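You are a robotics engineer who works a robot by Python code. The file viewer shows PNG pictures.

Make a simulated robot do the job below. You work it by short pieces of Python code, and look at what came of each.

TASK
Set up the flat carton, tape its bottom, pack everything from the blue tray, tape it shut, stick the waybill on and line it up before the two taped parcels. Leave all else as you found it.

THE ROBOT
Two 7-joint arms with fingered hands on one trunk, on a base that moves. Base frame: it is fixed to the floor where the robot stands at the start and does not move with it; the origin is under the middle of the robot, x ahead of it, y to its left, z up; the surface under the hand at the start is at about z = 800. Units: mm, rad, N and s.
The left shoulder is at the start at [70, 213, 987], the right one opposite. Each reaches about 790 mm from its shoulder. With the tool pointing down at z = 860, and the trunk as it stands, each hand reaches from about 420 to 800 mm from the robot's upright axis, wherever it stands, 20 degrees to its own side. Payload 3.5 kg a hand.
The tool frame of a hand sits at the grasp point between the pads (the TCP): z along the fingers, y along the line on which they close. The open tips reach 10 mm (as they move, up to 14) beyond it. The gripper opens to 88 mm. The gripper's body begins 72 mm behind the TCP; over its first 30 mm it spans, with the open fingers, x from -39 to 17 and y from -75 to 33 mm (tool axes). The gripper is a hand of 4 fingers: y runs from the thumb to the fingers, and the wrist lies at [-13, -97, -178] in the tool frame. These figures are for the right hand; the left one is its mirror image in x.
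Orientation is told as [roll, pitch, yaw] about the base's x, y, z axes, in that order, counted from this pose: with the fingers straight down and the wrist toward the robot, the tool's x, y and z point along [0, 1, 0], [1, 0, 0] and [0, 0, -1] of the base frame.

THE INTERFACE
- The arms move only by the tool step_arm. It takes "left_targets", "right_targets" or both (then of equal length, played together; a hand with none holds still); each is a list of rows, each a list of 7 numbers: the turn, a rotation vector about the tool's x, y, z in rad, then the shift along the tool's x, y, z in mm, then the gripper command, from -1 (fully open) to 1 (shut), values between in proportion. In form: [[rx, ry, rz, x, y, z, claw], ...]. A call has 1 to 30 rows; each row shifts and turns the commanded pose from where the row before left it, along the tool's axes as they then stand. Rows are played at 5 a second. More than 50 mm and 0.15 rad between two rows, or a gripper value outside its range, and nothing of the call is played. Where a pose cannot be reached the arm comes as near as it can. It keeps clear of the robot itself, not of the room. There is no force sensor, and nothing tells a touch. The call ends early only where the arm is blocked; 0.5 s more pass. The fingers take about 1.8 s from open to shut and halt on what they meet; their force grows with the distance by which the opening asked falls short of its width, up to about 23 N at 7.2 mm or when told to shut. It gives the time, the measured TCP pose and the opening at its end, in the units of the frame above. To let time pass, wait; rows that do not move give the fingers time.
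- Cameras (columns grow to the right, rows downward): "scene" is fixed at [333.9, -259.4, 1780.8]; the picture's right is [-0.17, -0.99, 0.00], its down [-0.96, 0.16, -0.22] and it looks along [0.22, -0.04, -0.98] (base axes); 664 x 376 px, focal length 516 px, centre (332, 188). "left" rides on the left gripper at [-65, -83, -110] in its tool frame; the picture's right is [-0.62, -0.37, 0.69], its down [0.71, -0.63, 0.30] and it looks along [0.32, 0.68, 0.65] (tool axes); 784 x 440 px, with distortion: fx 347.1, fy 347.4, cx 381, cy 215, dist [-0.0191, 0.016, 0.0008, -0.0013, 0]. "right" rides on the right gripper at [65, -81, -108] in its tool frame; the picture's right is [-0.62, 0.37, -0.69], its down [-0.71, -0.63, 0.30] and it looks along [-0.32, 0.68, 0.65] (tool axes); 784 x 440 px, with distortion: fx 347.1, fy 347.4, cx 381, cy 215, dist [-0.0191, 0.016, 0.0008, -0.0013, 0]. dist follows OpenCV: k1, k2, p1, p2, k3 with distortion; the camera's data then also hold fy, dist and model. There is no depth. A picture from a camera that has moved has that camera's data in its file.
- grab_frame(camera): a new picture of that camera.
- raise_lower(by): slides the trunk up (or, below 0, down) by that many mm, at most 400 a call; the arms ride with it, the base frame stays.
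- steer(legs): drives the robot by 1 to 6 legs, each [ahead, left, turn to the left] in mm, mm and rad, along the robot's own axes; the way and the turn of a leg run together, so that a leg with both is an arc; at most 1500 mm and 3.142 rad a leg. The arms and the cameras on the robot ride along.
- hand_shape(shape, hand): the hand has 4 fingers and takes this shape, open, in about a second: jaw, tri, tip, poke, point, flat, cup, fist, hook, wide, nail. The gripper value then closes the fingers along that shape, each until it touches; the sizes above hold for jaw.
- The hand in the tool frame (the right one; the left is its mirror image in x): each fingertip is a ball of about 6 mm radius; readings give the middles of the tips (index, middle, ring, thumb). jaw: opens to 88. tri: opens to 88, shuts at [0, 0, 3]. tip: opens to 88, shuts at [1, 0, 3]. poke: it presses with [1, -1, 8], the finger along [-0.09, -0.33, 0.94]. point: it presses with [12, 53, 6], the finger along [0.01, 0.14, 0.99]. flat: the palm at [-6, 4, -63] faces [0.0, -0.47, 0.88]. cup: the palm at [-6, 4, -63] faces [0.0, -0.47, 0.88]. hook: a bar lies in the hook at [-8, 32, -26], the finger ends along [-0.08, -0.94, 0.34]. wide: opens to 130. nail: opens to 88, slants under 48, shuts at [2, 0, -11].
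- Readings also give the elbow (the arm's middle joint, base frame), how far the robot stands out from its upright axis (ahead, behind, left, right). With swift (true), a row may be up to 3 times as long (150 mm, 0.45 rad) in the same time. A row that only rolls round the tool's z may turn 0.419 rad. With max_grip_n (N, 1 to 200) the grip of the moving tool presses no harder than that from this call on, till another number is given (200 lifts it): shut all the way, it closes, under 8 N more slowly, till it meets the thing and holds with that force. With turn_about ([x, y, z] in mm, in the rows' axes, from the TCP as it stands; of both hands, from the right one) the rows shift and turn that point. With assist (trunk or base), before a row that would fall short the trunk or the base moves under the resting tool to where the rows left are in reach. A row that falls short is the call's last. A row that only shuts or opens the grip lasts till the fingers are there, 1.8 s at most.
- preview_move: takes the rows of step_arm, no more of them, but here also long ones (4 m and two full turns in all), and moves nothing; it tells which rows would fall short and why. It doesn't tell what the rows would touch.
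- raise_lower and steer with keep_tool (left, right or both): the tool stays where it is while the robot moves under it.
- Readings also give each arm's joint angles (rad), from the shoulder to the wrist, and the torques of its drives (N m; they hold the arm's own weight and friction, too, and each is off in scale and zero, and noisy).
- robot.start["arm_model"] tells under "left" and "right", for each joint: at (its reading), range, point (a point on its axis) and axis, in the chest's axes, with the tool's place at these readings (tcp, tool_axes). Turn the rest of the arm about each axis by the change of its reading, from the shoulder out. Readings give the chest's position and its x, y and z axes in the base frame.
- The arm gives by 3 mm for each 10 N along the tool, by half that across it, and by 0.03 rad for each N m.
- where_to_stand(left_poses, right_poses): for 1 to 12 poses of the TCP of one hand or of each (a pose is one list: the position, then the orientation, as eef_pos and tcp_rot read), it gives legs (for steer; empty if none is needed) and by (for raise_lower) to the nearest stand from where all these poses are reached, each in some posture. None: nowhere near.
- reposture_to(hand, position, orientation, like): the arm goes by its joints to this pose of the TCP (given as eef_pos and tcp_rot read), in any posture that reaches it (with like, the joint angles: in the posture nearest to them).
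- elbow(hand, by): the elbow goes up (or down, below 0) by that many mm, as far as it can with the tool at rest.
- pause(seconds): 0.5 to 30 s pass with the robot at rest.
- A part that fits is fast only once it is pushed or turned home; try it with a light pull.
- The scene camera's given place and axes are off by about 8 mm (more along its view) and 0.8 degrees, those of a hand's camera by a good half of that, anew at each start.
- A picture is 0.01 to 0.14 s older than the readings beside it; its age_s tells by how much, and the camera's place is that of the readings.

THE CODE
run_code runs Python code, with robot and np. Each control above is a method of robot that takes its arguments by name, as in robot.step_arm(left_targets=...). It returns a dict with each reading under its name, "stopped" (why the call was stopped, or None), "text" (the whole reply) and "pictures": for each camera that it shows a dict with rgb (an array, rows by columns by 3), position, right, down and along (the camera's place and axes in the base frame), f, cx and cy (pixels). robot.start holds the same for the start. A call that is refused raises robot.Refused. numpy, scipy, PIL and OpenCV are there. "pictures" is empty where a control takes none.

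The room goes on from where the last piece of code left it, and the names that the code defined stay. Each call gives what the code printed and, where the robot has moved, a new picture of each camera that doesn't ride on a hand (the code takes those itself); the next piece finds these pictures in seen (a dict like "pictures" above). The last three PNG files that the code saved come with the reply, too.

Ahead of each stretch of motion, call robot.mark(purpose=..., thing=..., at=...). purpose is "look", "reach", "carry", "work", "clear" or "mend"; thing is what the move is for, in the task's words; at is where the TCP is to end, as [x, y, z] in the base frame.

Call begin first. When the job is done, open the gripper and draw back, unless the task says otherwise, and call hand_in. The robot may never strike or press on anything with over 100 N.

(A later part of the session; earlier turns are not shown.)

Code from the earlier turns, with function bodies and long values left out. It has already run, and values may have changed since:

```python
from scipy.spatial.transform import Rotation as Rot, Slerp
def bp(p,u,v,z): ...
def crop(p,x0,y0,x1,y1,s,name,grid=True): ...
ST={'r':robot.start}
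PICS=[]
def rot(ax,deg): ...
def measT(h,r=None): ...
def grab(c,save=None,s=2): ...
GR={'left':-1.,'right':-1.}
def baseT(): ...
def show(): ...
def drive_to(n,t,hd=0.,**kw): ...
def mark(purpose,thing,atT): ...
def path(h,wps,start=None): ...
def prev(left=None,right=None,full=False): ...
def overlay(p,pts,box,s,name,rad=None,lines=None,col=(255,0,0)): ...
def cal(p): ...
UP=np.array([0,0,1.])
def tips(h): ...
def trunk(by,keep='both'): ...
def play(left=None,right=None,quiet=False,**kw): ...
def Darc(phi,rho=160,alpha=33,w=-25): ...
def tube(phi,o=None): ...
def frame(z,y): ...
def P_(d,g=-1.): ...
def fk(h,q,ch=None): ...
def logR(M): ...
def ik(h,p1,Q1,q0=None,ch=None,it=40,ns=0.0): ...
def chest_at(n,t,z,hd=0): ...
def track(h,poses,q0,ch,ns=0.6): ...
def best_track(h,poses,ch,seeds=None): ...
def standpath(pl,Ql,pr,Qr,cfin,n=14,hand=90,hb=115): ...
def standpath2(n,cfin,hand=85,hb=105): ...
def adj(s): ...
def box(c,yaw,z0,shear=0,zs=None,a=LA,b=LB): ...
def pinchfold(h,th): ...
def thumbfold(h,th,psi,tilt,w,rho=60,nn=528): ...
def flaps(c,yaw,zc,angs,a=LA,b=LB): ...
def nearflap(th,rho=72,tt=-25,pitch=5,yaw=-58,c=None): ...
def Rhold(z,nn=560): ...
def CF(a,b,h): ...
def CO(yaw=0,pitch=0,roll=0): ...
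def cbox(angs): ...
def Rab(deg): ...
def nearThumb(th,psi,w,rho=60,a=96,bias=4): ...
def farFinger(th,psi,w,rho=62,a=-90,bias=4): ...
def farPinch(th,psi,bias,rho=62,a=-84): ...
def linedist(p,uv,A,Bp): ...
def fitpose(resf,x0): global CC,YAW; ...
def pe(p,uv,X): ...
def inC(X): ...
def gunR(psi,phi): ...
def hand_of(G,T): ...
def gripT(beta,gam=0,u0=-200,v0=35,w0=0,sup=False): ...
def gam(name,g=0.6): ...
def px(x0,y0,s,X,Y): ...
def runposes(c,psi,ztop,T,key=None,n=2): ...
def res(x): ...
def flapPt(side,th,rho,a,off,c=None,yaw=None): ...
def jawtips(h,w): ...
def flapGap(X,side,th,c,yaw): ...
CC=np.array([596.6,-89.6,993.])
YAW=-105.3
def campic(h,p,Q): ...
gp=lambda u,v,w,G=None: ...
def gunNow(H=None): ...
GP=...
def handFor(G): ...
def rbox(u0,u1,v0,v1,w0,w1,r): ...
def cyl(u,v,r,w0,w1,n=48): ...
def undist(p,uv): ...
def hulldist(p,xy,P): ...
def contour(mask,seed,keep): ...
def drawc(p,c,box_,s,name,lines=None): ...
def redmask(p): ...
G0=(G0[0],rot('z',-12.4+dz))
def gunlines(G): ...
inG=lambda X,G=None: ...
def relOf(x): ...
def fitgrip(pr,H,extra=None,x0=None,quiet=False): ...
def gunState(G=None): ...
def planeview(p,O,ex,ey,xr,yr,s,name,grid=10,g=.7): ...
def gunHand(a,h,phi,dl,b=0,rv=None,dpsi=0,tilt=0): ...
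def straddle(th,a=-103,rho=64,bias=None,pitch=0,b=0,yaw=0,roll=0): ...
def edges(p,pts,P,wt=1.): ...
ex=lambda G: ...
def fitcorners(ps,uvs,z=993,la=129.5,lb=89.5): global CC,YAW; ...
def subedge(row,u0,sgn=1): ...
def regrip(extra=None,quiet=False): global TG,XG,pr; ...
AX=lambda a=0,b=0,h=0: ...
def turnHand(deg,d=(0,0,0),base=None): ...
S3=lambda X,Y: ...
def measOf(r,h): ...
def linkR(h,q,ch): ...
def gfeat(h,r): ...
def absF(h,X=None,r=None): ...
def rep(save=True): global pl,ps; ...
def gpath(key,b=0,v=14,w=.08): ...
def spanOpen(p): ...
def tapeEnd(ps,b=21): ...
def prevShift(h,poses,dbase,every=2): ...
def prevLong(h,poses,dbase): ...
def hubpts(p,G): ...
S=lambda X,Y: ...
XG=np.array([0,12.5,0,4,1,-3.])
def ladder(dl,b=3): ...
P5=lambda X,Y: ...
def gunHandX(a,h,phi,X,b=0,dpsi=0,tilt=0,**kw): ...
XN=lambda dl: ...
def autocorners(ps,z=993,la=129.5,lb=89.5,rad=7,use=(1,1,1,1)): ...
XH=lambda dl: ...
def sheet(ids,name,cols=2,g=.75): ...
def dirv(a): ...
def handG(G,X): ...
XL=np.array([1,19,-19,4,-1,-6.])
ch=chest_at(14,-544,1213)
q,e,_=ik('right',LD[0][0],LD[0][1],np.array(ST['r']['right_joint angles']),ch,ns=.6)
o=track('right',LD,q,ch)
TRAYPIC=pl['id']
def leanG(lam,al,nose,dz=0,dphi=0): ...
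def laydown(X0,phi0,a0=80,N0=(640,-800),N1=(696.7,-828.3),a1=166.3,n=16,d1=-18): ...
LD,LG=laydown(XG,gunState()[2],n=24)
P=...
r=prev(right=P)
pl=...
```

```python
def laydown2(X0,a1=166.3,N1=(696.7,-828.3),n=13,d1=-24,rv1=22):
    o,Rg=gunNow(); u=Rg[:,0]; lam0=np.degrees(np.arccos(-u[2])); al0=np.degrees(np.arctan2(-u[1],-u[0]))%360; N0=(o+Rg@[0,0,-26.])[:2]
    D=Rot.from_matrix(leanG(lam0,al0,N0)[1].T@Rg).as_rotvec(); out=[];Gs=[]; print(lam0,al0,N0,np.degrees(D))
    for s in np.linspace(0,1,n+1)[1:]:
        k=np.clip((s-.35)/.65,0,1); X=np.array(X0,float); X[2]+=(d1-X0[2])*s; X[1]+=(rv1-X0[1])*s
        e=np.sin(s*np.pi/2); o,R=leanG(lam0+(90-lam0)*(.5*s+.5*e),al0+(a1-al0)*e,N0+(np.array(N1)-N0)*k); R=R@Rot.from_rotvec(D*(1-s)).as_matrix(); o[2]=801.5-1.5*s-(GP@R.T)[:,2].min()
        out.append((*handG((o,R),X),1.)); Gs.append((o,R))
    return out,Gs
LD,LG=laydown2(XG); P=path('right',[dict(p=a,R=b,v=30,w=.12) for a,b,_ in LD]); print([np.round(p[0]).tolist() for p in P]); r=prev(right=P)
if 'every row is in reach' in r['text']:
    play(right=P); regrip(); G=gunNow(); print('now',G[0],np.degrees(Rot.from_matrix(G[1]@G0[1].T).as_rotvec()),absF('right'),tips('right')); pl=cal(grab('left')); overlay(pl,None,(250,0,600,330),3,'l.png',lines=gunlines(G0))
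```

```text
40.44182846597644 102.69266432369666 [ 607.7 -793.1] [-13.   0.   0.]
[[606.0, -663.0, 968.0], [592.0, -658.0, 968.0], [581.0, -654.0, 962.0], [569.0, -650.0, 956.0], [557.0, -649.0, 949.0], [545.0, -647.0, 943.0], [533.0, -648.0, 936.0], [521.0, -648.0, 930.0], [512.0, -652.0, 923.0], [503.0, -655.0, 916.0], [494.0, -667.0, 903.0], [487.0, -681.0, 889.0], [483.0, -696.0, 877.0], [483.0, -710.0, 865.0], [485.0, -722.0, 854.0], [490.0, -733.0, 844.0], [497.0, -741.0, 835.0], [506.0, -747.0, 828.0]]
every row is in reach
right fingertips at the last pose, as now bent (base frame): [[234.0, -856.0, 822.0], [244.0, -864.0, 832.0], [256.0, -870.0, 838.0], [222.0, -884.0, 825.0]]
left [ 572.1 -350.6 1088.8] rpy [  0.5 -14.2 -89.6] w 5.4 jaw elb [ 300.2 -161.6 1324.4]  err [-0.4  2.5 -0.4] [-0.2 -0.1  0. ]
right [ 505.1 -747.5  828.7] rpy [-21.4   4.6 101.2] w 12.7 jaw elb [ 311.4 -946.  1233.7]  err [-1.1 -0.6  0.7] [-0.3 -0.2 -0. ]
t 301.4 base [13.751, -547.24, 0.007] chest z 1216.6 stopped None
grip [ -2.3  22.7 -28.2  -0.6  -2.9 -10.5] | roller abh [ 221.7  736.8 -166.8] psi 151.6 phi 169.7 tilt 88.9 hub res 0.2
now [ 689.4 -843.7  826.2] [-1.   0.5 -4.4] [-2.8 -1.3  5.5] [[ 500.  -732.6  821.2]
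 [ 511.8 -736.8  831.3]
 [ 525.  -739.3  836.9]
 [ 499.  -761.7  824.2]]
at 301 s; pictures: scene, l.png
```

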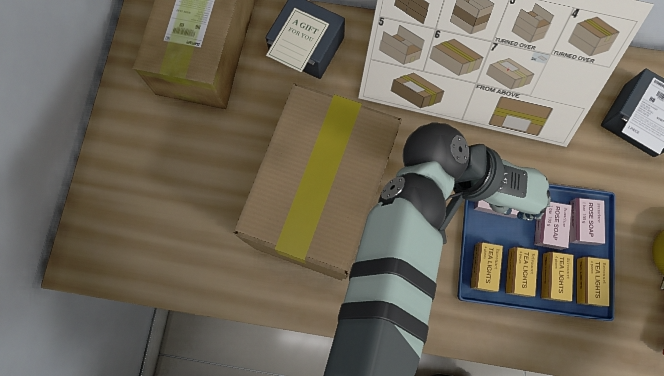

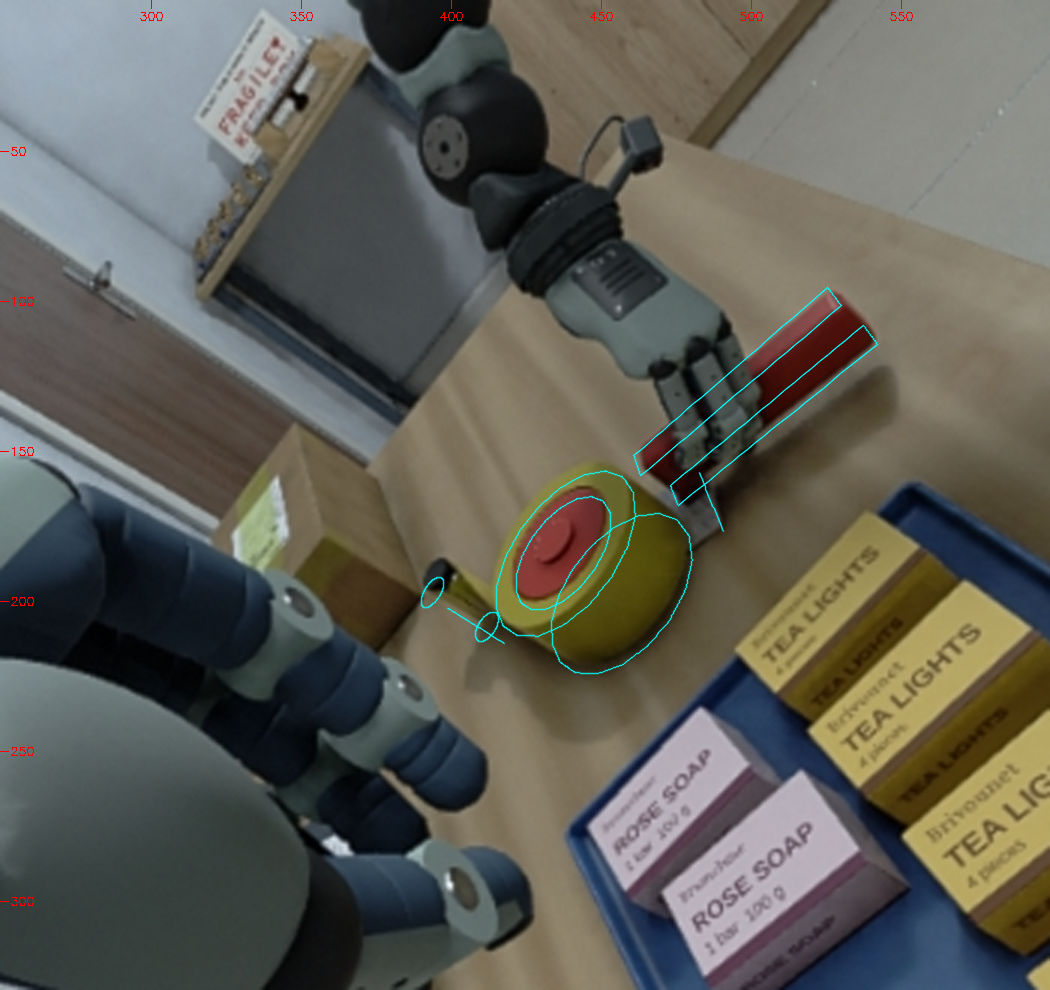

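```python
GUN=gunNow(); ps=cal(grab('scene')); autocorners(ps)
def sidehand(h,phi,tau):
    """orientation (in a frame with a=+x, left=+y) for a hand pressing the long wall"""
    s=1 if h=='right' else -1; nrm=np.array([0,s,0.]); y=np.array([np.sin(np.radians(phi)),0,np.cos(np.radians(phi))]); t=np.radians(tau)
    return frame(np.cos(t)*nrm-np.sin(t)*y,np.sin(t)*nrm+np.cos(t)*y)
def flip(h,phi0,tau,sg,C0,hd0,C1,hd1,half=92,dep=55,n=24,tip=(0,0,0)):
    out=[]
    for s in np.linspace(0,1,n+1):
        th=180*s; c,sn=np.cos(np.radians(th)),np.sin(np.radians(th)); low=max((193-dep)*c+131*sn,131*sn-dep*c); z=800+low+18*min(1,sn*3)
        e=s*s*(3-2*s); C=np.array(C0[:2])*(1-e)+np.array(C1[:2])*e; Rz=rot('z',hd0+(hd1-hd0)*e); Q=Rz@sidehand(h,phi0+sg*th,tau)
        out.append((np.array([*C,z])+Rz@[0,-half if h=='right' else half,0]-Q@np.array(tip,float),Q,1.))
    return out
C1=(545,-175); res=[]
for tau in (0,14,28):
  for sg,ph in [(1,-30),(1,0),(1,30),(1,60),(-1,150),(-1,180),(-1,210),(-1,240)]:
    F={h:flip(h,ph,tau,sg,CC,YAW+90,C1,-10,n=12) for h in('left','right')}
    wz=min((p+Q@[-13,-97,-178])[2] for p,Q,_ in F['right'])
    if wz<860: continue
    for n_,t_,z_ in [(20,-150,1213),(20,-150,1100),(-40,-150,1100)]:
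        o={h:best_track(h,F[h],chest_at(n_,t_,z_)) for h in F}
        print(tau,sg,ph,'wrist z %.0f'%wz,(n_,t_,z_),[None if v is None else (round(v[2],2),v[3]) for v in o.values()])
```

```text
[(np.int64(295), np.int64(84)), (np.int64(399), np.int64(119)), (np.int64(346), np.int64(272)), (np.int64(236), np.int64(232))]
CC [606.  -76.4 993. ] YAW -100.6 res [-2.3 -1.6 -0.7  1.6  2.   1.2  0.9 -1.2]
0 1 -30 wrist z 860 (20, -150, 1213) [None, None]
0 1 -30 wrist z 860 (20, -150, 1100) [None, (np.float64(0.19), (0, 4))]
0 1 -30 wrist z 860 (-40, -150, 1100) [None, None]
0 1 60 wrist z 878 (20, -150, 1213) [None, (np.float64(0.2), (12, 4))]
0 1 60 wrist z 878 (20, -150, 1100) [None, (np.float64(0.44), (0, 5))]
0 1 60 wrist z 878 (-40, -150, 1100) [None, (np.float64(0.16), (12, 4))]
14 1 -30 wrist z 893 (20, -150, 1213) [None, (np.float64(-0.02), (0, 4))]
14 1 -30 wrist z 893 (20, -150, 1100) [None, (np.float64(0.42), (0, 4))]
14 1 -30 wrist z 893 (-40, -150, 1100) [None, None]
14 1 0 wrist z 887 (20, -150, 1213) [None, (np.float64(0.13), (0, 4))]
14 1 0 wrist z 887 (20, -150, 1100) [None, (np.float64(0.44), (0, 5))]
14 1 0 wrist z 887 (-40, -150, 1100) [None, (np.float64(0.13), (0, 4))]
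14 1 30 wrist z 887 (20, -150, 1213) [None, (np.float64(0.13), (0, 4))]
14 1 30 wrist z 887 (20, -150, 1100) [None, (np.float64(0.44), (0, 5))]
14 1 30 wrist z 887 (-40, -150, 1100) [None, (np.float64(0.2), (0, 4))]
14 1 60 wrist z 892 (20, -150, 1213) [None, (np.float64(0.45), (0, 5))]
14 1 60 wrist z 892 (20, -150, 1100) [(np.float64(0.04), (0, 4)), (np.float64(0.7), (4, 4))]
14 1 60 wrist z 892 (-40, -150, 1100) [None, (np.float64(0.5), (12, 4))]
28 1 30 wrist z 863 (20, -150, 1213) [None, (np.float64(0.24), (0, 4))]
28 1 30 wrist z 863 (20, -150, 1100) [None, (np.float64(0.81), (0, 5))]
28 1 30 wrist z 863 (-40, -150, 1100) [None, (np.float64(0.41), (0, 4))]
28 1 60 wrist z 867 (20, -150, 1213) [None, (np.float64(0.43), (0, 4))]
28 1 60 wrist z 867 (20, -150, 1100) [None, (np.float64(0.84), (9, 4))]
28 1 60 wrist z 867 (-40, -150, 1100) [None, (np.float64(0.45), (0, 4))]
at 301 s; pictures: none, as the robot has not moved
```

```python
for tau,sg,ph in [(0,1,60),(0,1,50),(7,1,45),(7,1,60),(14,1,30),(14,1,60)]:
    F={h:flip(h,ph,tau,sg,CC,YAW+90,C1,-10,n=12) for h in('left','right')}
    wz=[round((p+Q@[-13,-97,-178])[2]) for p,Q,_ in F['right']]
    for n_,t_,z_,hd in [(70,-130,1100,0),(70,-130,1030,0),(50,-80,1060,-10),(70,-60,1100,-10)]:
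        o={h:best_track(h,F[h],chest_at(n_,t_,z_,hd)) for h in F}
        print(tau,sg,ph,'wrist z',wz[0],wz[-1],(n_,t_,z_,hd),[None if v is None else (float(round(v[2],2)),v[3]) for v in o.values()])
```

```text
0 1 60 wrist z 878 915 (70, -130, 1100, 0) [(0.26, (12, 6)), (0.32, (4, 4))]
0 1 60 wrist z 878 915 (70, -130, 1030, 0) [(0.31, (12, 6)), (0.3, (3, 4))]
0 1 60 wrist z 878 915 (50, -80, 1060, -10) [(0.42, (12, 6)), (0.41, (12, 6))]
0 1 60 wrist z 878 915 (70, -60, 1100, -10) [(0.48, (11, 5)), (0.4, (12, 6))]
0 1 50 wrist z 866 927 (70, -130, 1100, 0) [(0.42, (12, 6)), (0.32, (4, 4))]
0 1 50 wrist z 866 927 (70, -130, 1030, 0) [(0.44, (12, 6)), (0.28, (4, 4))]
0 1 50 wrist z 866 927 (50, -80, 1060, -10) [(0.43, (11, 5)), (0.44, (0, 5))]
0 1 50 wrist z 866 927 (70, -60, 1100, -10) [(0.47, (12, 5)), (0.44, (0, 5))]
7 1 45 wrist z 876 917 (70, -130, 1100, 0) [(0.42, (10, 5)), (0.4, (5, 4))]
7 1 45 wrist z 876 917 (70, -130, 1030, 0) [(0.45, (0, 5)), (0.35, (5, 4))]
7 1 45 wrist z 876 917 (50, -80, 1060, -10) [(0.44, (0, 5)), (0.63, (5, 4))]
7 1 45 wrist z 876 917 (70, -60, 1100, -10) [(0.6, (12, 5)), (0.45, (0, 5))]
7 1 60 wrist z 889 904 (70, -130, 1100, 0) [(0.42, (12, 6)), (0.4, (4, 4))]
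7 1 60 wrist z 889 904 (70, -130, 1030, 0) [(0.45, (0, 5)), (0.37, (4, 4))]
7 1 60 wrist z 889 904 (50, -80, 1060, -10) [(0.44, (0, 5)), (0.53, (0, 5))]
7 1 60 wrist z 889 904 (70, -60, 1100, -10) [(0.56, (12, 5)), (0.51, (12, 6))]
14 1 30 wrist z 887 906 (70, -130, 1100, 0) [(0.43, (12, 5)), (0.44, (0, 5))]
14 1 30 wrist z 887 906 (70, -130, 1030, 0) [(0.43, (12, 5)), (0.42, (7, 4))]
14 1 30 wrist z 887 906 (50, -80, 1060, -10) [(0.6, (12, 5)), (0.45, (0, 5))]
14 1 30 wrist z 887 906 (70, -60, 1100, -10) [(0.74, (0, 4)), (0.45, (0, 5))]
14 1 60 wrist z 901 892 (70, -130, 1100, 0) [(0.53, (12, 6)), (0.49, (4, 4))]
14 1 60 wrist z 901 892 (70, -130, 1030, 0) [(0.58, (12, 6)), (0.45, (4, 4))]
14 1 60 wrist z 901 892 (50, -80, 1060, -10) [(0.7, (12, 6)), (0.67, (12, 6))]
14 1 60 wrist z 901 892 (70, -60, 1100, -10) [(0.63, (12, 5)), (0.63, (12, 6))]
at 301 s; pictures: none, as the robot has not moved
```

```python
C1=(545,-115); TAU,PH0,DEP=3,57,55
FL={h:flip(h,PH0,TAU,1,CC,YAW+90,C1,-10,half=95,dep=DEP,n=26) for h in('left','right')}
B1=np.array([62,-140]); b0=np.array(baseT()[:2]); off=np.array([*(B1-b0),-130])
pre={h:FL[h][0][0]+AX(0,45 if h=='right' else -45,45) for h in FL}
gw=lambda w:1-2*w/88
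PR=path('right',[dict(g=gw(64),n=1),dict(d=(0,0,60),v=25),dict(p=pre['right']-off,R=FL['right'][0][1],g=gw(30),v=40,w=.14)])
PL=path('left',[dict(n=1),dict(p=pre['left']-off,R=FL['left'][0][1],g=gw(30),n=len(PR)-1)])
print(len(PR),PR[-1][0],PL[-1][0]); r=prev(PL,PR)
for h in FL: print(h,np.round(ST['r'][h+'_joint angles'],2)); o=best_track(h,FL[h][::2],chest_at(66,-144,1085)); print(np.round(o[0][0],2),np.round(o[0][-1],2),o[2:])
```

```text
20 [ 532.1 -621.3 1113. ] [ 583.4 -346.  1113. ]
every row is in reach
left fingertips at the last pose, as now bent (base frame): [[442.0, -520.0, 1122.0], [448.0, -524.0, 1110.0], [456.0, -525.0, 1098.0], [431.0, -513.0, 1107.0]]
right fingertips at the last pose, as now bent (base frame): [[311.0, -760.0, 1127.0], [310.0, -766.0, 1111.0], [312.0, -769.0, 1097.0], [285.0, -751.0, 1116.0]]
left [ 2.1  0.7  0.6  1.2 -0.1 -1.1 -1.6]
[ 1.1  0.7  1.5  1.  -1.  -1.  -0.1] [ 1.6  0.4  0.8  0.8  0.5 -1.8  1.5] (np.float64(0.20959700566240036), (13, 6))
right [ 1.8  0.8  0.6  1.6  0.1 -0.3 -2.5]
[ 1.3  0.7  1.   1.7 -1.  -0.  -0.8] [ 1.5  0.8  1.2  1.5  0.3 -1.1  2. ] (np.float64(0.3568450155915577), (4, 4))
at 301 s; pictures: scene
```

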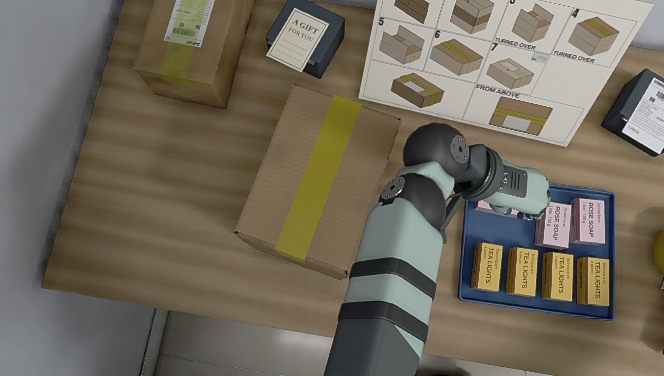

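```python
mark('clear','let go of the tape gun',PR[3][0]); play(PL[:4],PR[:4],quiet=True); pr=cal(grab('right')); GUNPIC=pr['id']
mark('reach','side walls of the carton, to turn it over',FL['right'][0][0]); play(PL[4:],PR[4:],quiet=True)
r=drive_to(*B1); print(r['stopped']); show(); overlay(pr,None,(0,0,784,440),1.5,'r0.png',lines=gunlines(GUN)); pl=cal(grab('left','l.png')); pr=cal(grab('right','r.png'))
```

```text
None
left [ 635.    56.7 1113.1] rpy [-87.8 -33.1 -14.9] w 27.6 jaw elb [ 310.2  282.6 1100.7]  err [0. 0. 0.] [0. 0. 0.]
right [ 579.1 -220.7 1111.3] rpy [ 87.9 -33.2  -7.5] w 29.7 jaw elb [ 293.9 -587.5 1135.6]  err [0. 0. 0.] [0. 0. 0.]
t 311.3 base [60.68, -139.109, -0.003] chest z 1216.1 stopped None
at 311 s; pictures: scene, r0.png, l.png, r.png
```

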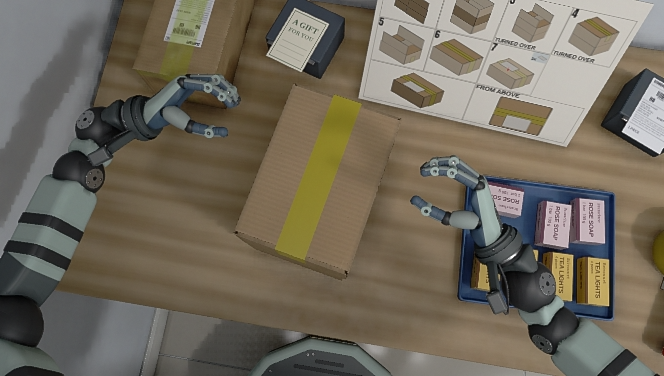

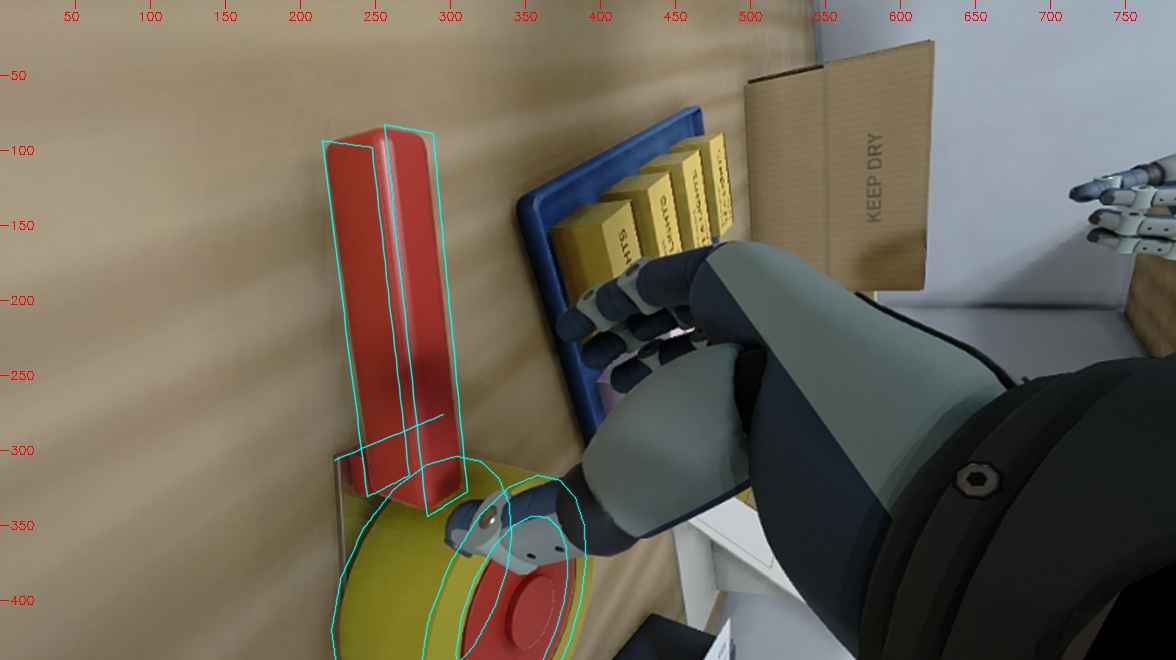

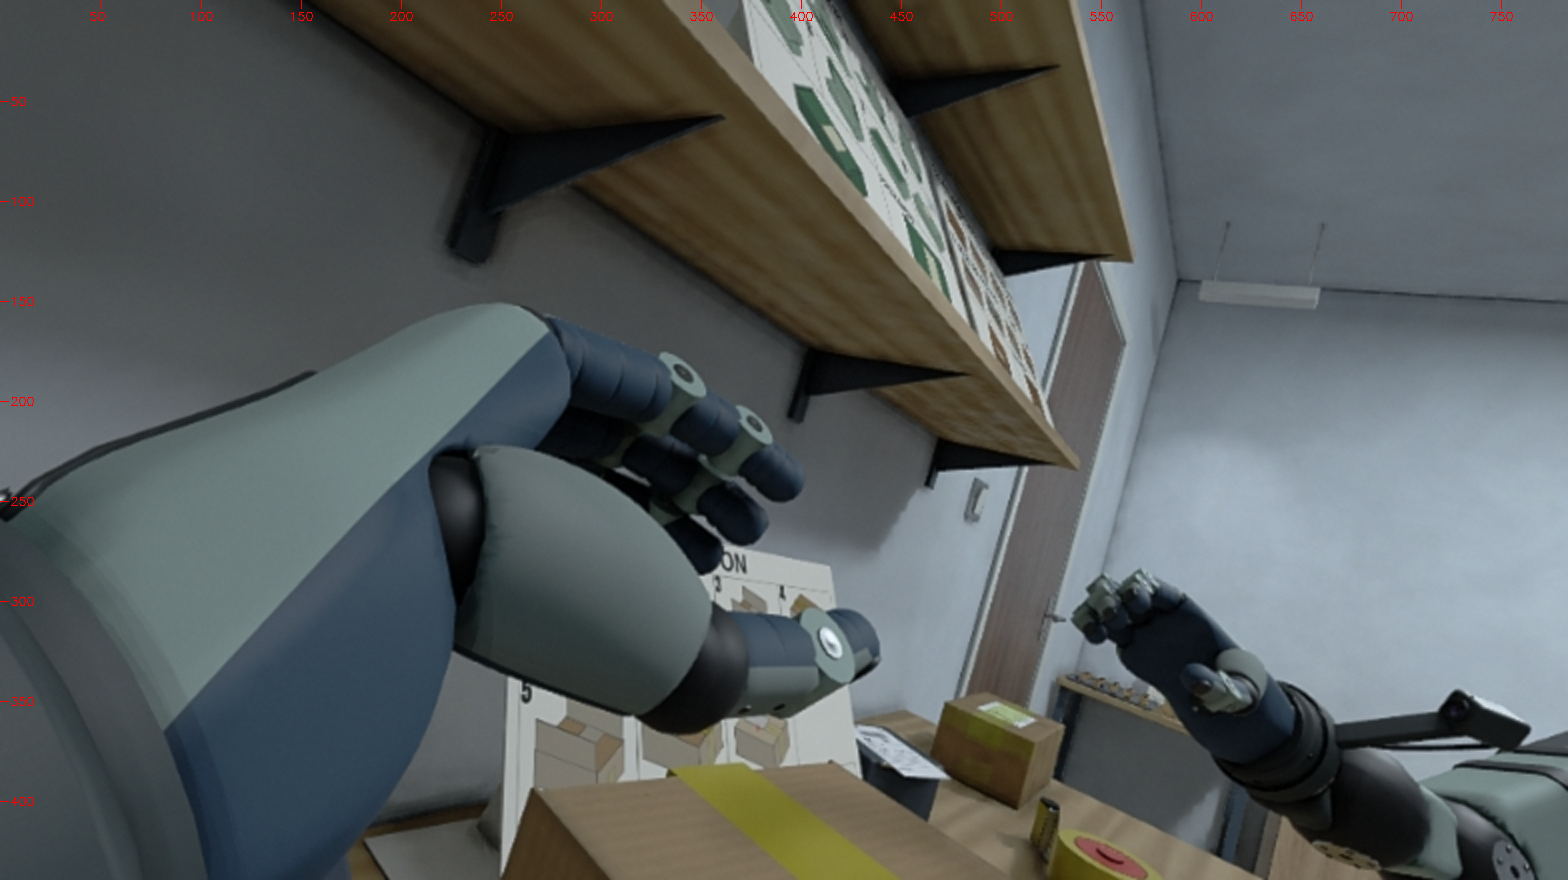

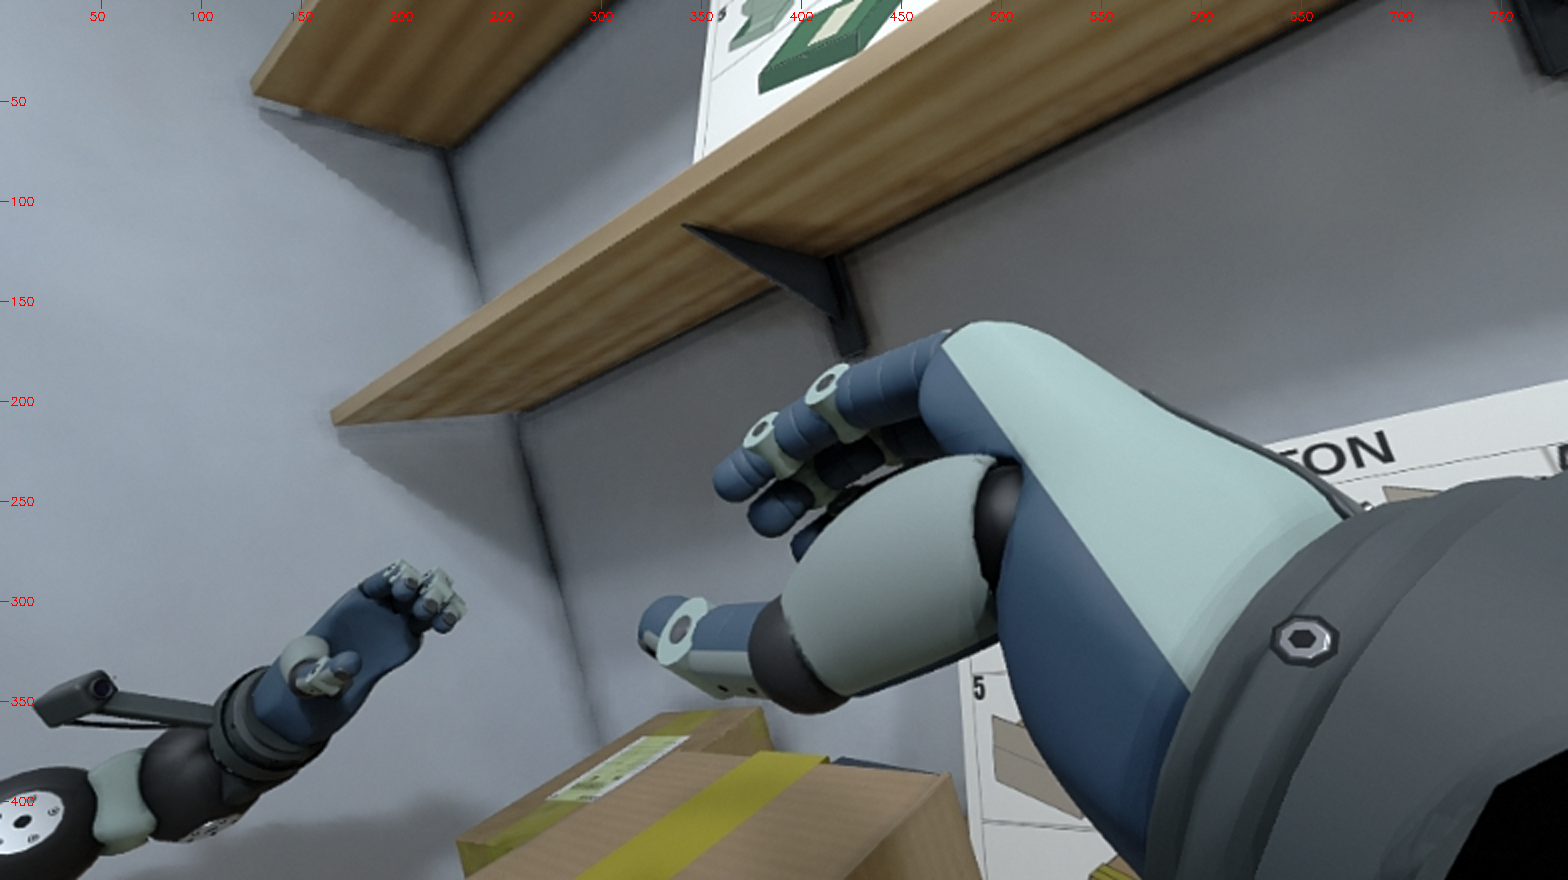

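```python
trunk(-130,keep=None)
ps=cal(grab('scene')); autocorners(ps)
FL={h:flip(h,PH0,TAU,1,CC,YAW+90,C1,-10,half=95,dep=DEP,n=26) for h in('left','right')}
A={h:path(h,[dict(p=FL[h][0][0]+AX(0,16 if h=='right' else -16,0),R=FL[h][0][1],v=20),dict(p=FL[h][0][0],v=5)]) for h in FL}
for h in FL: FL[h]=[(p,Q,GR[h]) for p,Q,_ in FL[h]]
r=prev([A['left'][-1]]+FL['left'][1:],[A['right'][-1]]+FL['right'][1:])
pl=cal(grab('left')); pr=cal(grab('right')); L=[[CF(-130,s*90,0),CF(130,s*90,0),CF(130,s*90,-97),CF(-130,s*90,-97),CF(-130,s*90,0)] for s in(-1,1)]
overlay(pl,None,(0,0,784,440),1.5,'l.png',lines=L[:1]); overlay(pr,None,(0,0,784,440),1.5,'r.png',lines=L[1:])
```

```text
left [634.7  58.  982.6] rpy [-88.  -33.1 -14.7] w 27.6 jaw elb [311.6 279.1 971.4]  err [0. 0. 0.] [0. 0. 0.]
right [ 579.4 -219.   984.4] rpy [ 87.9 -33.3  -7.5] w 29.7 jaw elb [ 293.3 -585.3 1003.4]  err [0. 0. 0.] [0. 0. 0.]
t 313.4 base [60.775, -139.076, -0.003] chest z 1085.3 stopped None
[(np.int64(295), np.int64(84)), (np.int64(399), np.int64(119)), (np.int64(346), np.int64(272)), (np.int64(236), np.int64(232))]
CC [606.  -76.4 993. ] YAW -100.6 res [-2.3 -1.6 -0.7  1.6  2.   1.2  0.9 -1.2]
every row is in reach
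left fingertips at the last pose, as now bent (base frame): [[510.0, -200.0, 839.0], [503.0, -196.0, 851.0], [498.0, -190.0, 862.0], [540.0, -214.0, 866.0]]
right fingertips at the last pose, as now bent (base frame): [[421.0, -361.0, 839.0], [414.0, -356.0, 850.0], [405.0, -355.0, 861.0], [448.0, -378.0, 865.0]]
at 313 s; pictures: scene, l.png, r.png
```

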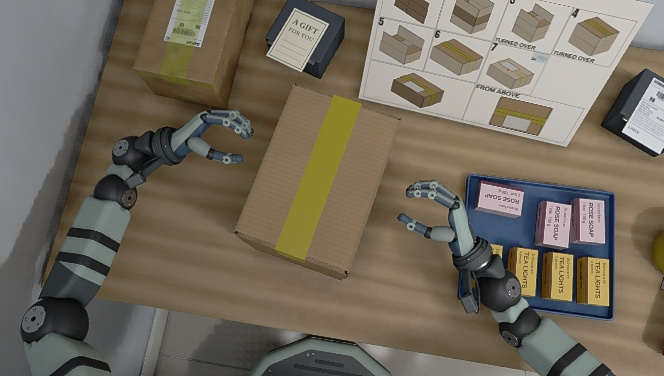

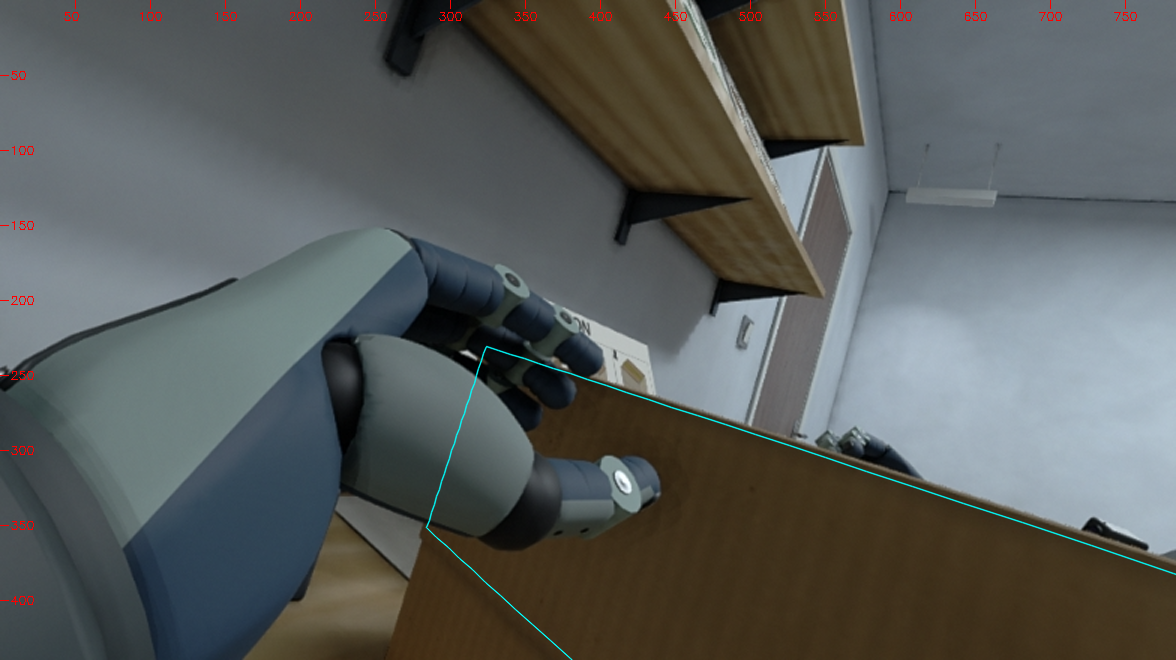

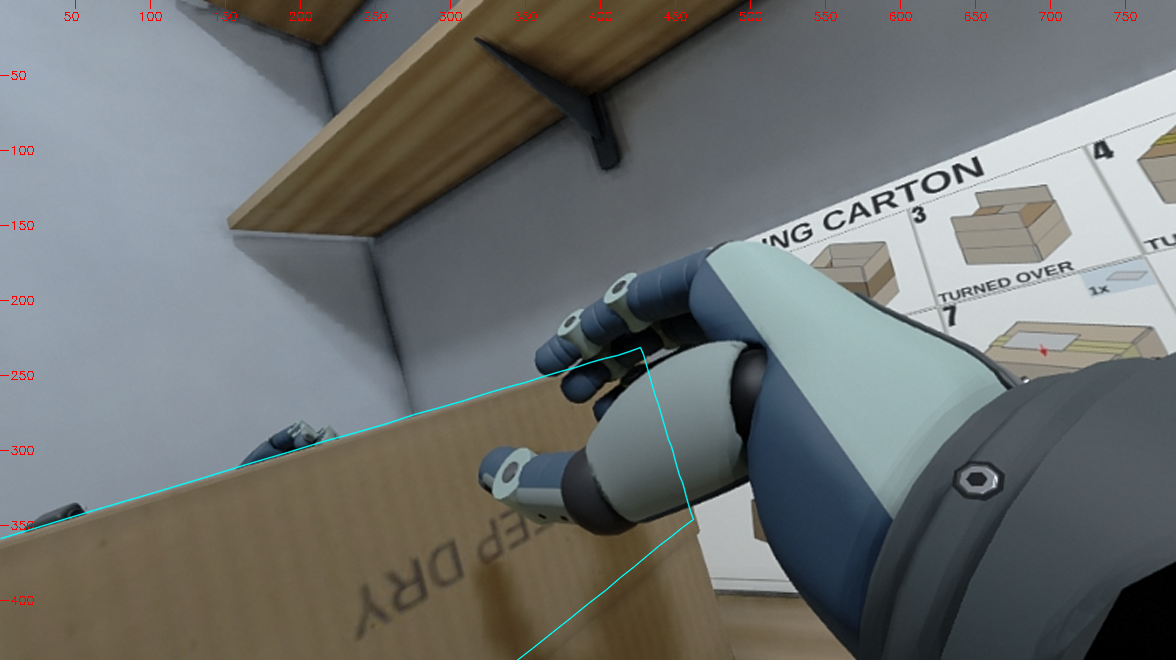

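```python
f0={h:absF(h) for h in FL}
mark('reach','side walls of the carton',A['right'][-1][0]); play(A['left'],A['right'])
for h in FL: print(h,(absF(h)-f0[h])@rot('z',YAW+90),inC(tips(h)).round(1).tolist()); P_=fk(h,ST['r'][h+'_joint angles'])[2]; print(' wrist',P_[5],P_[4])
r=prev(FL['left'][1:],FL['right'][1:])
```

```text
left [625.9  24.1 938.3] rpy [-88.2 -33.3 -13.1] w 27.7 jaw elb [309.2 269.9 949.7]  err [2.5 7.1 0.3] [-0.2 -0.3  1. ]
right [ 589.  -179.3  937.3] rpy [ 88.5 -32.8  -7.9] w 29.4 jaw elb [ 322.3 -546.7  972.8]  err [ 0.4 -9.5 -0.7] [ 0.4  0.1 -0.7]
t 315.4 base [60.68, -139.109, -0.003] chest z 1085.6 stopped None
left [  0.3 -16.8  -1.2] [[13.6, -98.5, -40.3], [21.6, -99.0, -52.0], [31.4, -102.3, -62.0], [-17.8, -101.2, -67.2]]
 wrist [590.3 216.1 880.2] [520.  232.3 885.3]
right [-0.9 19.8 -1. ] [[14.5, 101.3, -41.4], [23.0, 101.2, -53.2], [32.9, 103.2, -62.8], [-15.1, 102.5, -66.7]]
 wrist [ 487.  -344.1  879. ] [ 434.7 -390.6  860.7]
every row is in reach
left fingertips at the last pose, as now bent (base frame): [[511.0, -201.0, 840.0], [505.0, -197.0, 851.0], [498.0, -190.0, 862.0], [540.0, -214.0, 866.0]]
right fingertips at the last pose, as now bent (base frame): [[422.0, -362.0, 840.0], [414.0, -358.0, 851.0], [405.0, -355.0, 861.0], [448.0, -378.0, 865.0]]
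at 315 s; pictures: scene
```

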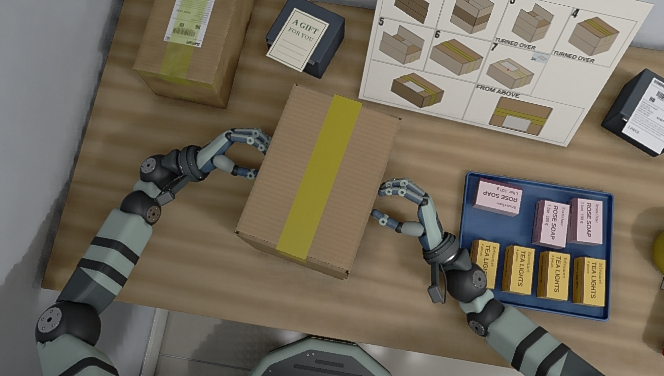

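```python
Cc=CC+AX(0,1.2,0)
FL={h:[(p,Q,GR[h]) for p,Q,_ in flip(h,PH0,TAU,1,Cc,YAW+90,C1,-10,half=97.5,dep=DEP,n=26)] for h in('left','right')}
def armpts(h,q=None):
    p,Q,P_,_=fk(h,ST['r'][h+'_joint angles'] if q is None else q); m=1 if h=='right' else -1
    return dict(elb=P_[3],j5=P_[4],j6=P_[5],j7=P_[6],cam=p+Q@np.array([65*m,-82,-109]))
mark('work','turn the carton over',FL['right'][-1][0]); play(FL['left'][1:24],FL['right'][1:24])
for h in FL: print(h,(absF(h)-f0[h])@rot('z',-10),armpts(h))
ps=cal(grab('scene','s.png')); pr=cal(grab('right','r.png'))
```

```text
left [566.7  -9.9 913.8] rpy [ 92.6  53.7 174.1] w 29.0 jaw elb [ 409.   180.4 1125.6]  err [ 2.5  7.7 -2.1] [ 0.9 -0.1  0.3]
right [ 529.8 -215.3  909.5] rpy [-93.   53.3 165.6] w 29.4 jaw elb [ 326.5 -573.1 1065.5]  err [-0.5 -5.7 -6.4] [-0.5  0.5 -0.1]
t 320.4 base [60.775, -139.076, -0.003] chest z 1088.5 stopped None
left [ -0.5 -12.6   2.7] {'elb': array([ 409.9,  178.6, 1125.6]), 'j5': array([ 618. ,  131. , 1059.8]), 'j6': array([636.2, 160.5, 996.4]), 'j7': array([610.5, 119. , 970.8]), 'cam': array([679.6,  83.1, 940.5])}
right [-0.2 16.6  0.5] {'elb': array([ 328.4, -576.3, 1067.4]), 'j5': array([ 504.2, -440.2, 1044.2]), 'j6': array([ 536.5, -402.4,  991.7]), 'j7': array([ 526.6, -354.6,  966.6]), 'cam': array([ 603.6, -344.5,  935.9])}
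at 321 s; pictures: scene, s.png, r.png
```

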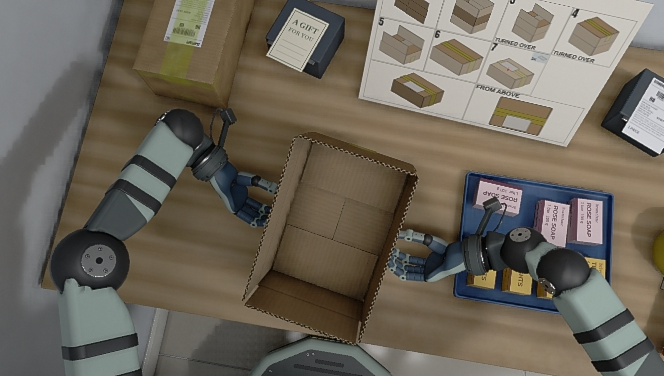

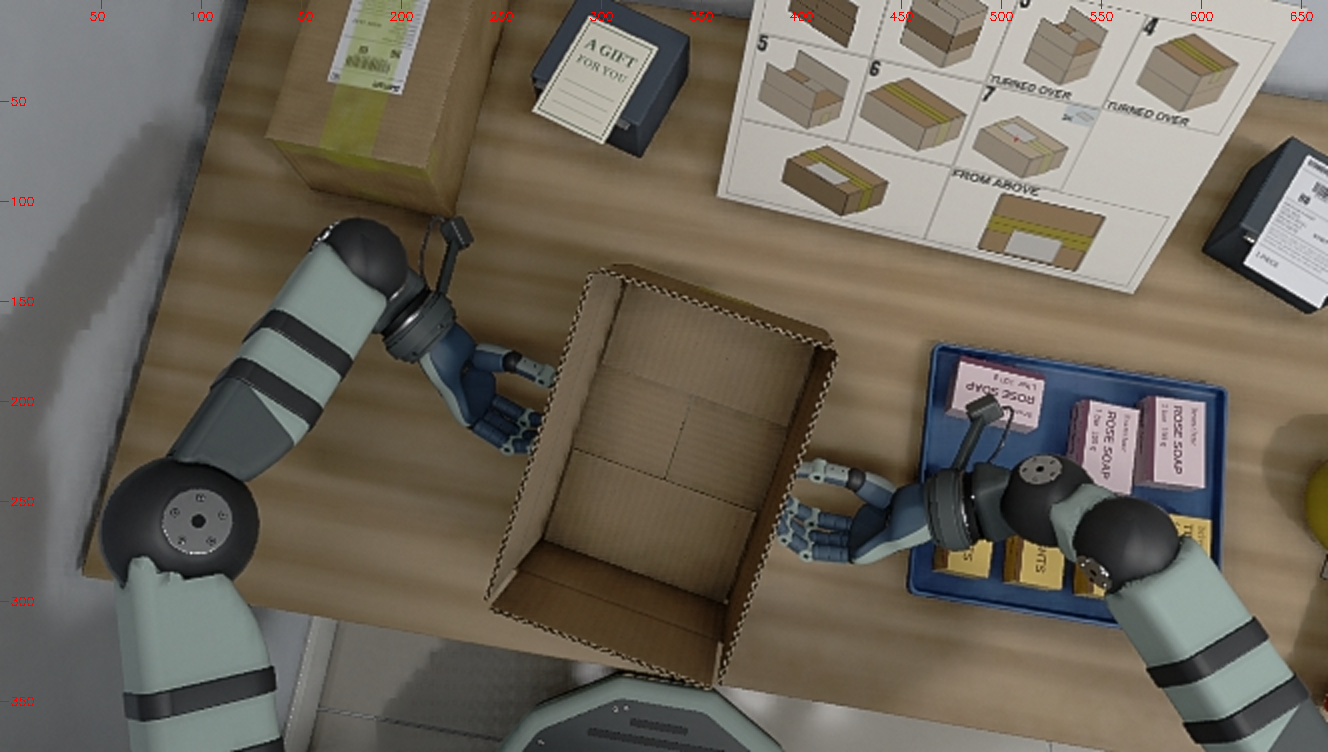

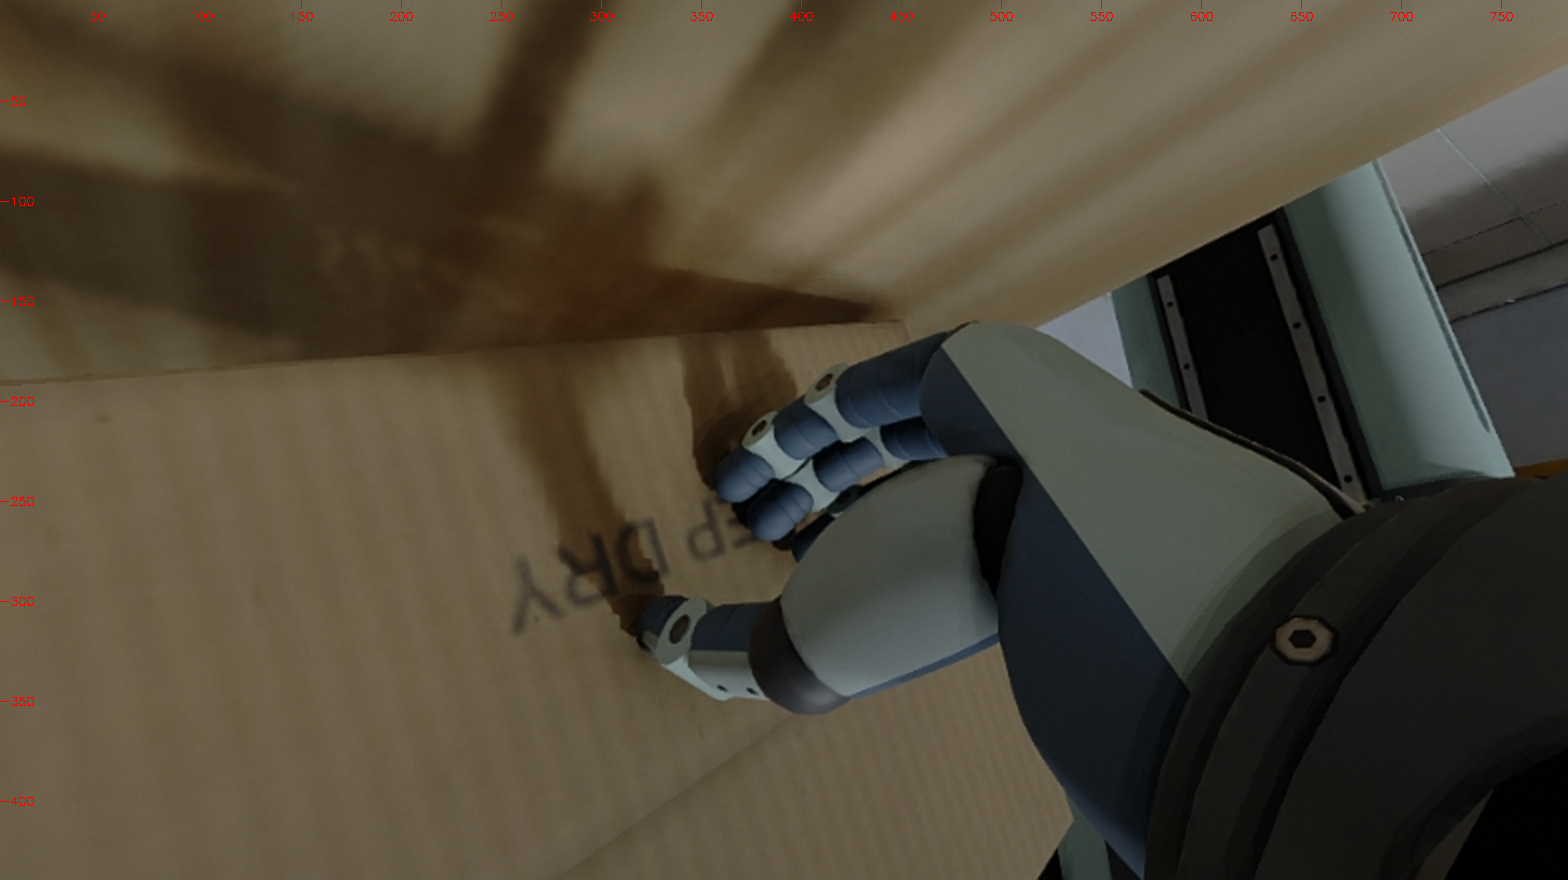

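```python
R10=rot('z',-10)
P={h:path(h,[dict(p=p+[0,0,2.5],R=Q,v=14,w=.08) for p,Q,_ in FL[h][24:]]) for h in FL}
play(P['left'],P['right'],quiet=True)
for h in FL: print(h,measT(h)[0],(absF(h)-f0[h])@R10,armpts(h)['cam'])
P={h:path(h,[dict(d=R10@[0,s*9,0],v=5),dict(d=R10@[0,s*16,22],v=20)]) for h,s in(('left',1),('right',-1))}
mark('clear','let go of the upright carton',P['right'][-1][0]); play(P['left'],P['right']); ps=cal(grab('scene')); crop(ps,220,100,460,350,4,'s.png')
```

```text
left [563.7 -12.8 857.1] [ -0.7 -13.6   1.7] [681.4  80.9 846.5]
right [ 526.2 -217.3  857.8] [ 2.6 16.8 -5.8] [ 604.3 -345.9  844.6]
left [566.4   6.6 877.5] rpy [ 91.8  33.  173.5] w 28.8 jaw elb [ 415.2  163.  1085.8]  err [ 0.1  1.  -2. ] [ 0.1 -0.1 -0. ]
right [ 522.8 -237.   877.4] rpy [-91.9  32.7 166.6] w 30.4 jaw elb [ 333.1 -563.  1046.2]  err [-0.9 -1.3 -2.1] [0.  0.2 0.2]
t 323.8 base [60.68, -139.109, -0.003] chest z 1084.6 stopped None
at 324 s; pictures: scene, s.png
```

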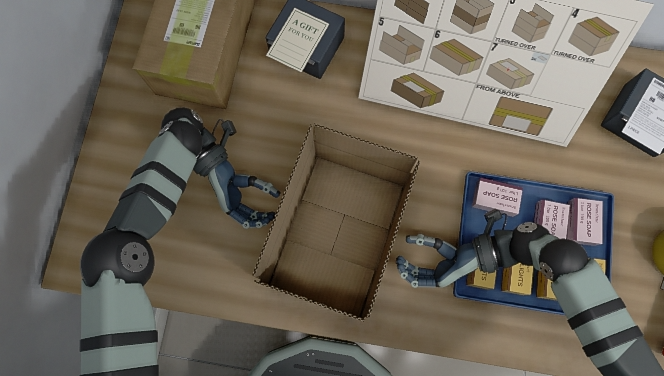

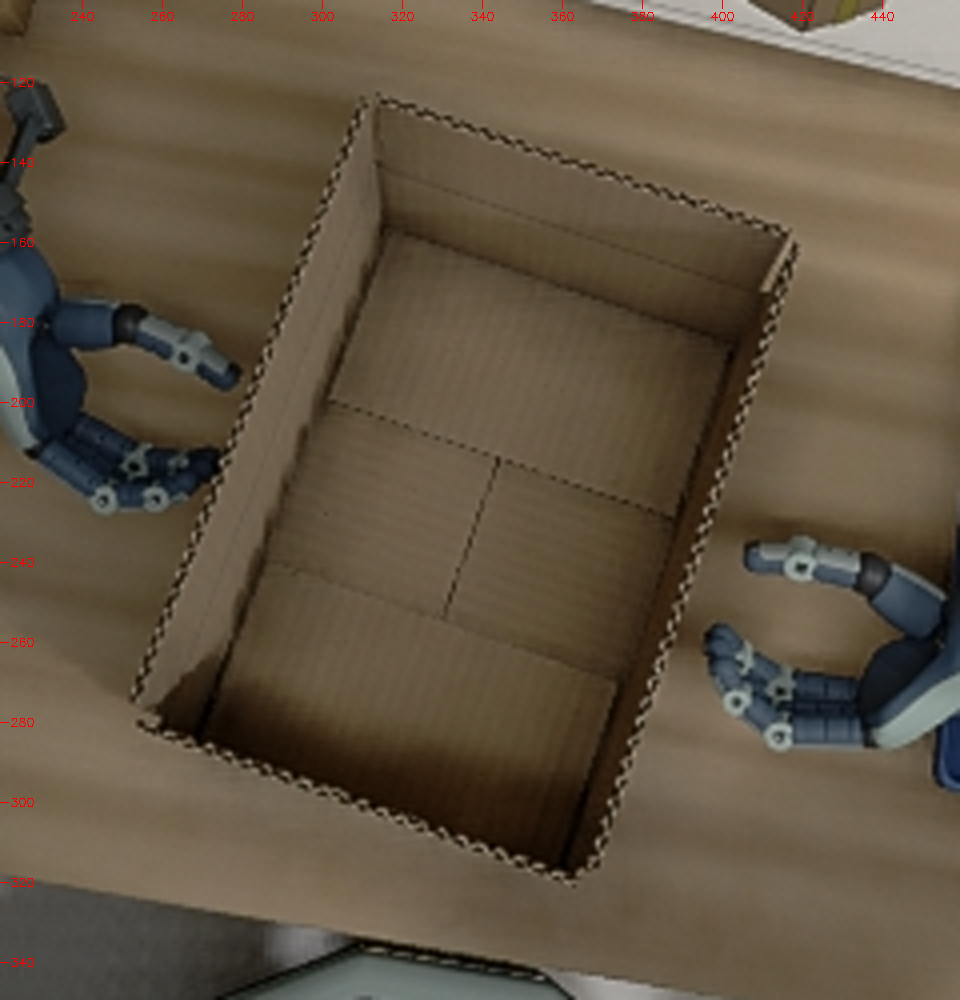

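```python
P4=lambda X,Y:px(220,100,4,X,Y)
rim=[P4(362,100),P4(796,240),P4(592,872),P4(133,708)]; rim2=[P4(375,99),P4(790,232),P4(575,880),P4(140,722)]
for z in (988,993):
    A_=np.array([bp(ps,*q,z) for q in rim]); B_=np.array([bp(ps,*q,z) for q in rim2]); print(z,'long flaps apart',np.linalg.norm(A_[0]-A_[1]),np.linalg.norm(A_[2]-A_[3]),'short flaps apart',np.linalg.norm(B_[0]-B_[3]),np.linalg.norm(B_[1]-B_[2]),A_.mean(0),B_.mean(0))
fl=np.array([bp(ps,*q,806) for q in [P4(385,228),P4(733,347),P4(563,868),P4(200,740)]]); print(fl,np.linalg.norm(fl[0]-fl[1]),np.linalg.norm(fl[1]-fl[2]),fl.mean(0))
d=A_[0]+A_[1]-A_[2]-A_[3]; print(np.degrees(np.arctan2(d[1],d[0])))
pt=cal(TRAYPIC); crop(pt,430,150,784,440,4,'t.png')
last=[p['id'] for p in PICS if p['cam']=='scene']; print(last[-12:],[PICS[i]['rd']['time'] for i in last[-12:]])
```

```text
988 long flaps apart 182.13597599060844 181.4311152763014 short flaps apart 261.89985704347697 264.1115512071706 [ 544.5 -114.8  988. ] [ 543.4 -114.9  988. ]
993 long flaps apart 180.97569318131949 180.27532272636577 short flaps apart 260.2314447474985 262.42904948869574 [ 543.6 -114.9  993. ] [ 542.5 -115.   993. ]
[[ 688.5  -50.4  806. ]
 [ 655.8 -225.8  806. ]
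 [ 402.  -180.2  806. ]
 [ 432.3   -6.8  806. ]] 178.38200136515061 257.84672955818985 [ 544.6 -115.8  806. ]
-10.082770682140275
[246, 249, 257, 258, 259, 260, 261, 262, 270, 274, 277, 279] [285.7, 287.7, 287.7, 287.7, 287.7, 287.7, 287.7, 287.7, 301.4, 313.4, 320.4, 323.8]
at 324 s; pictures: t.png
```

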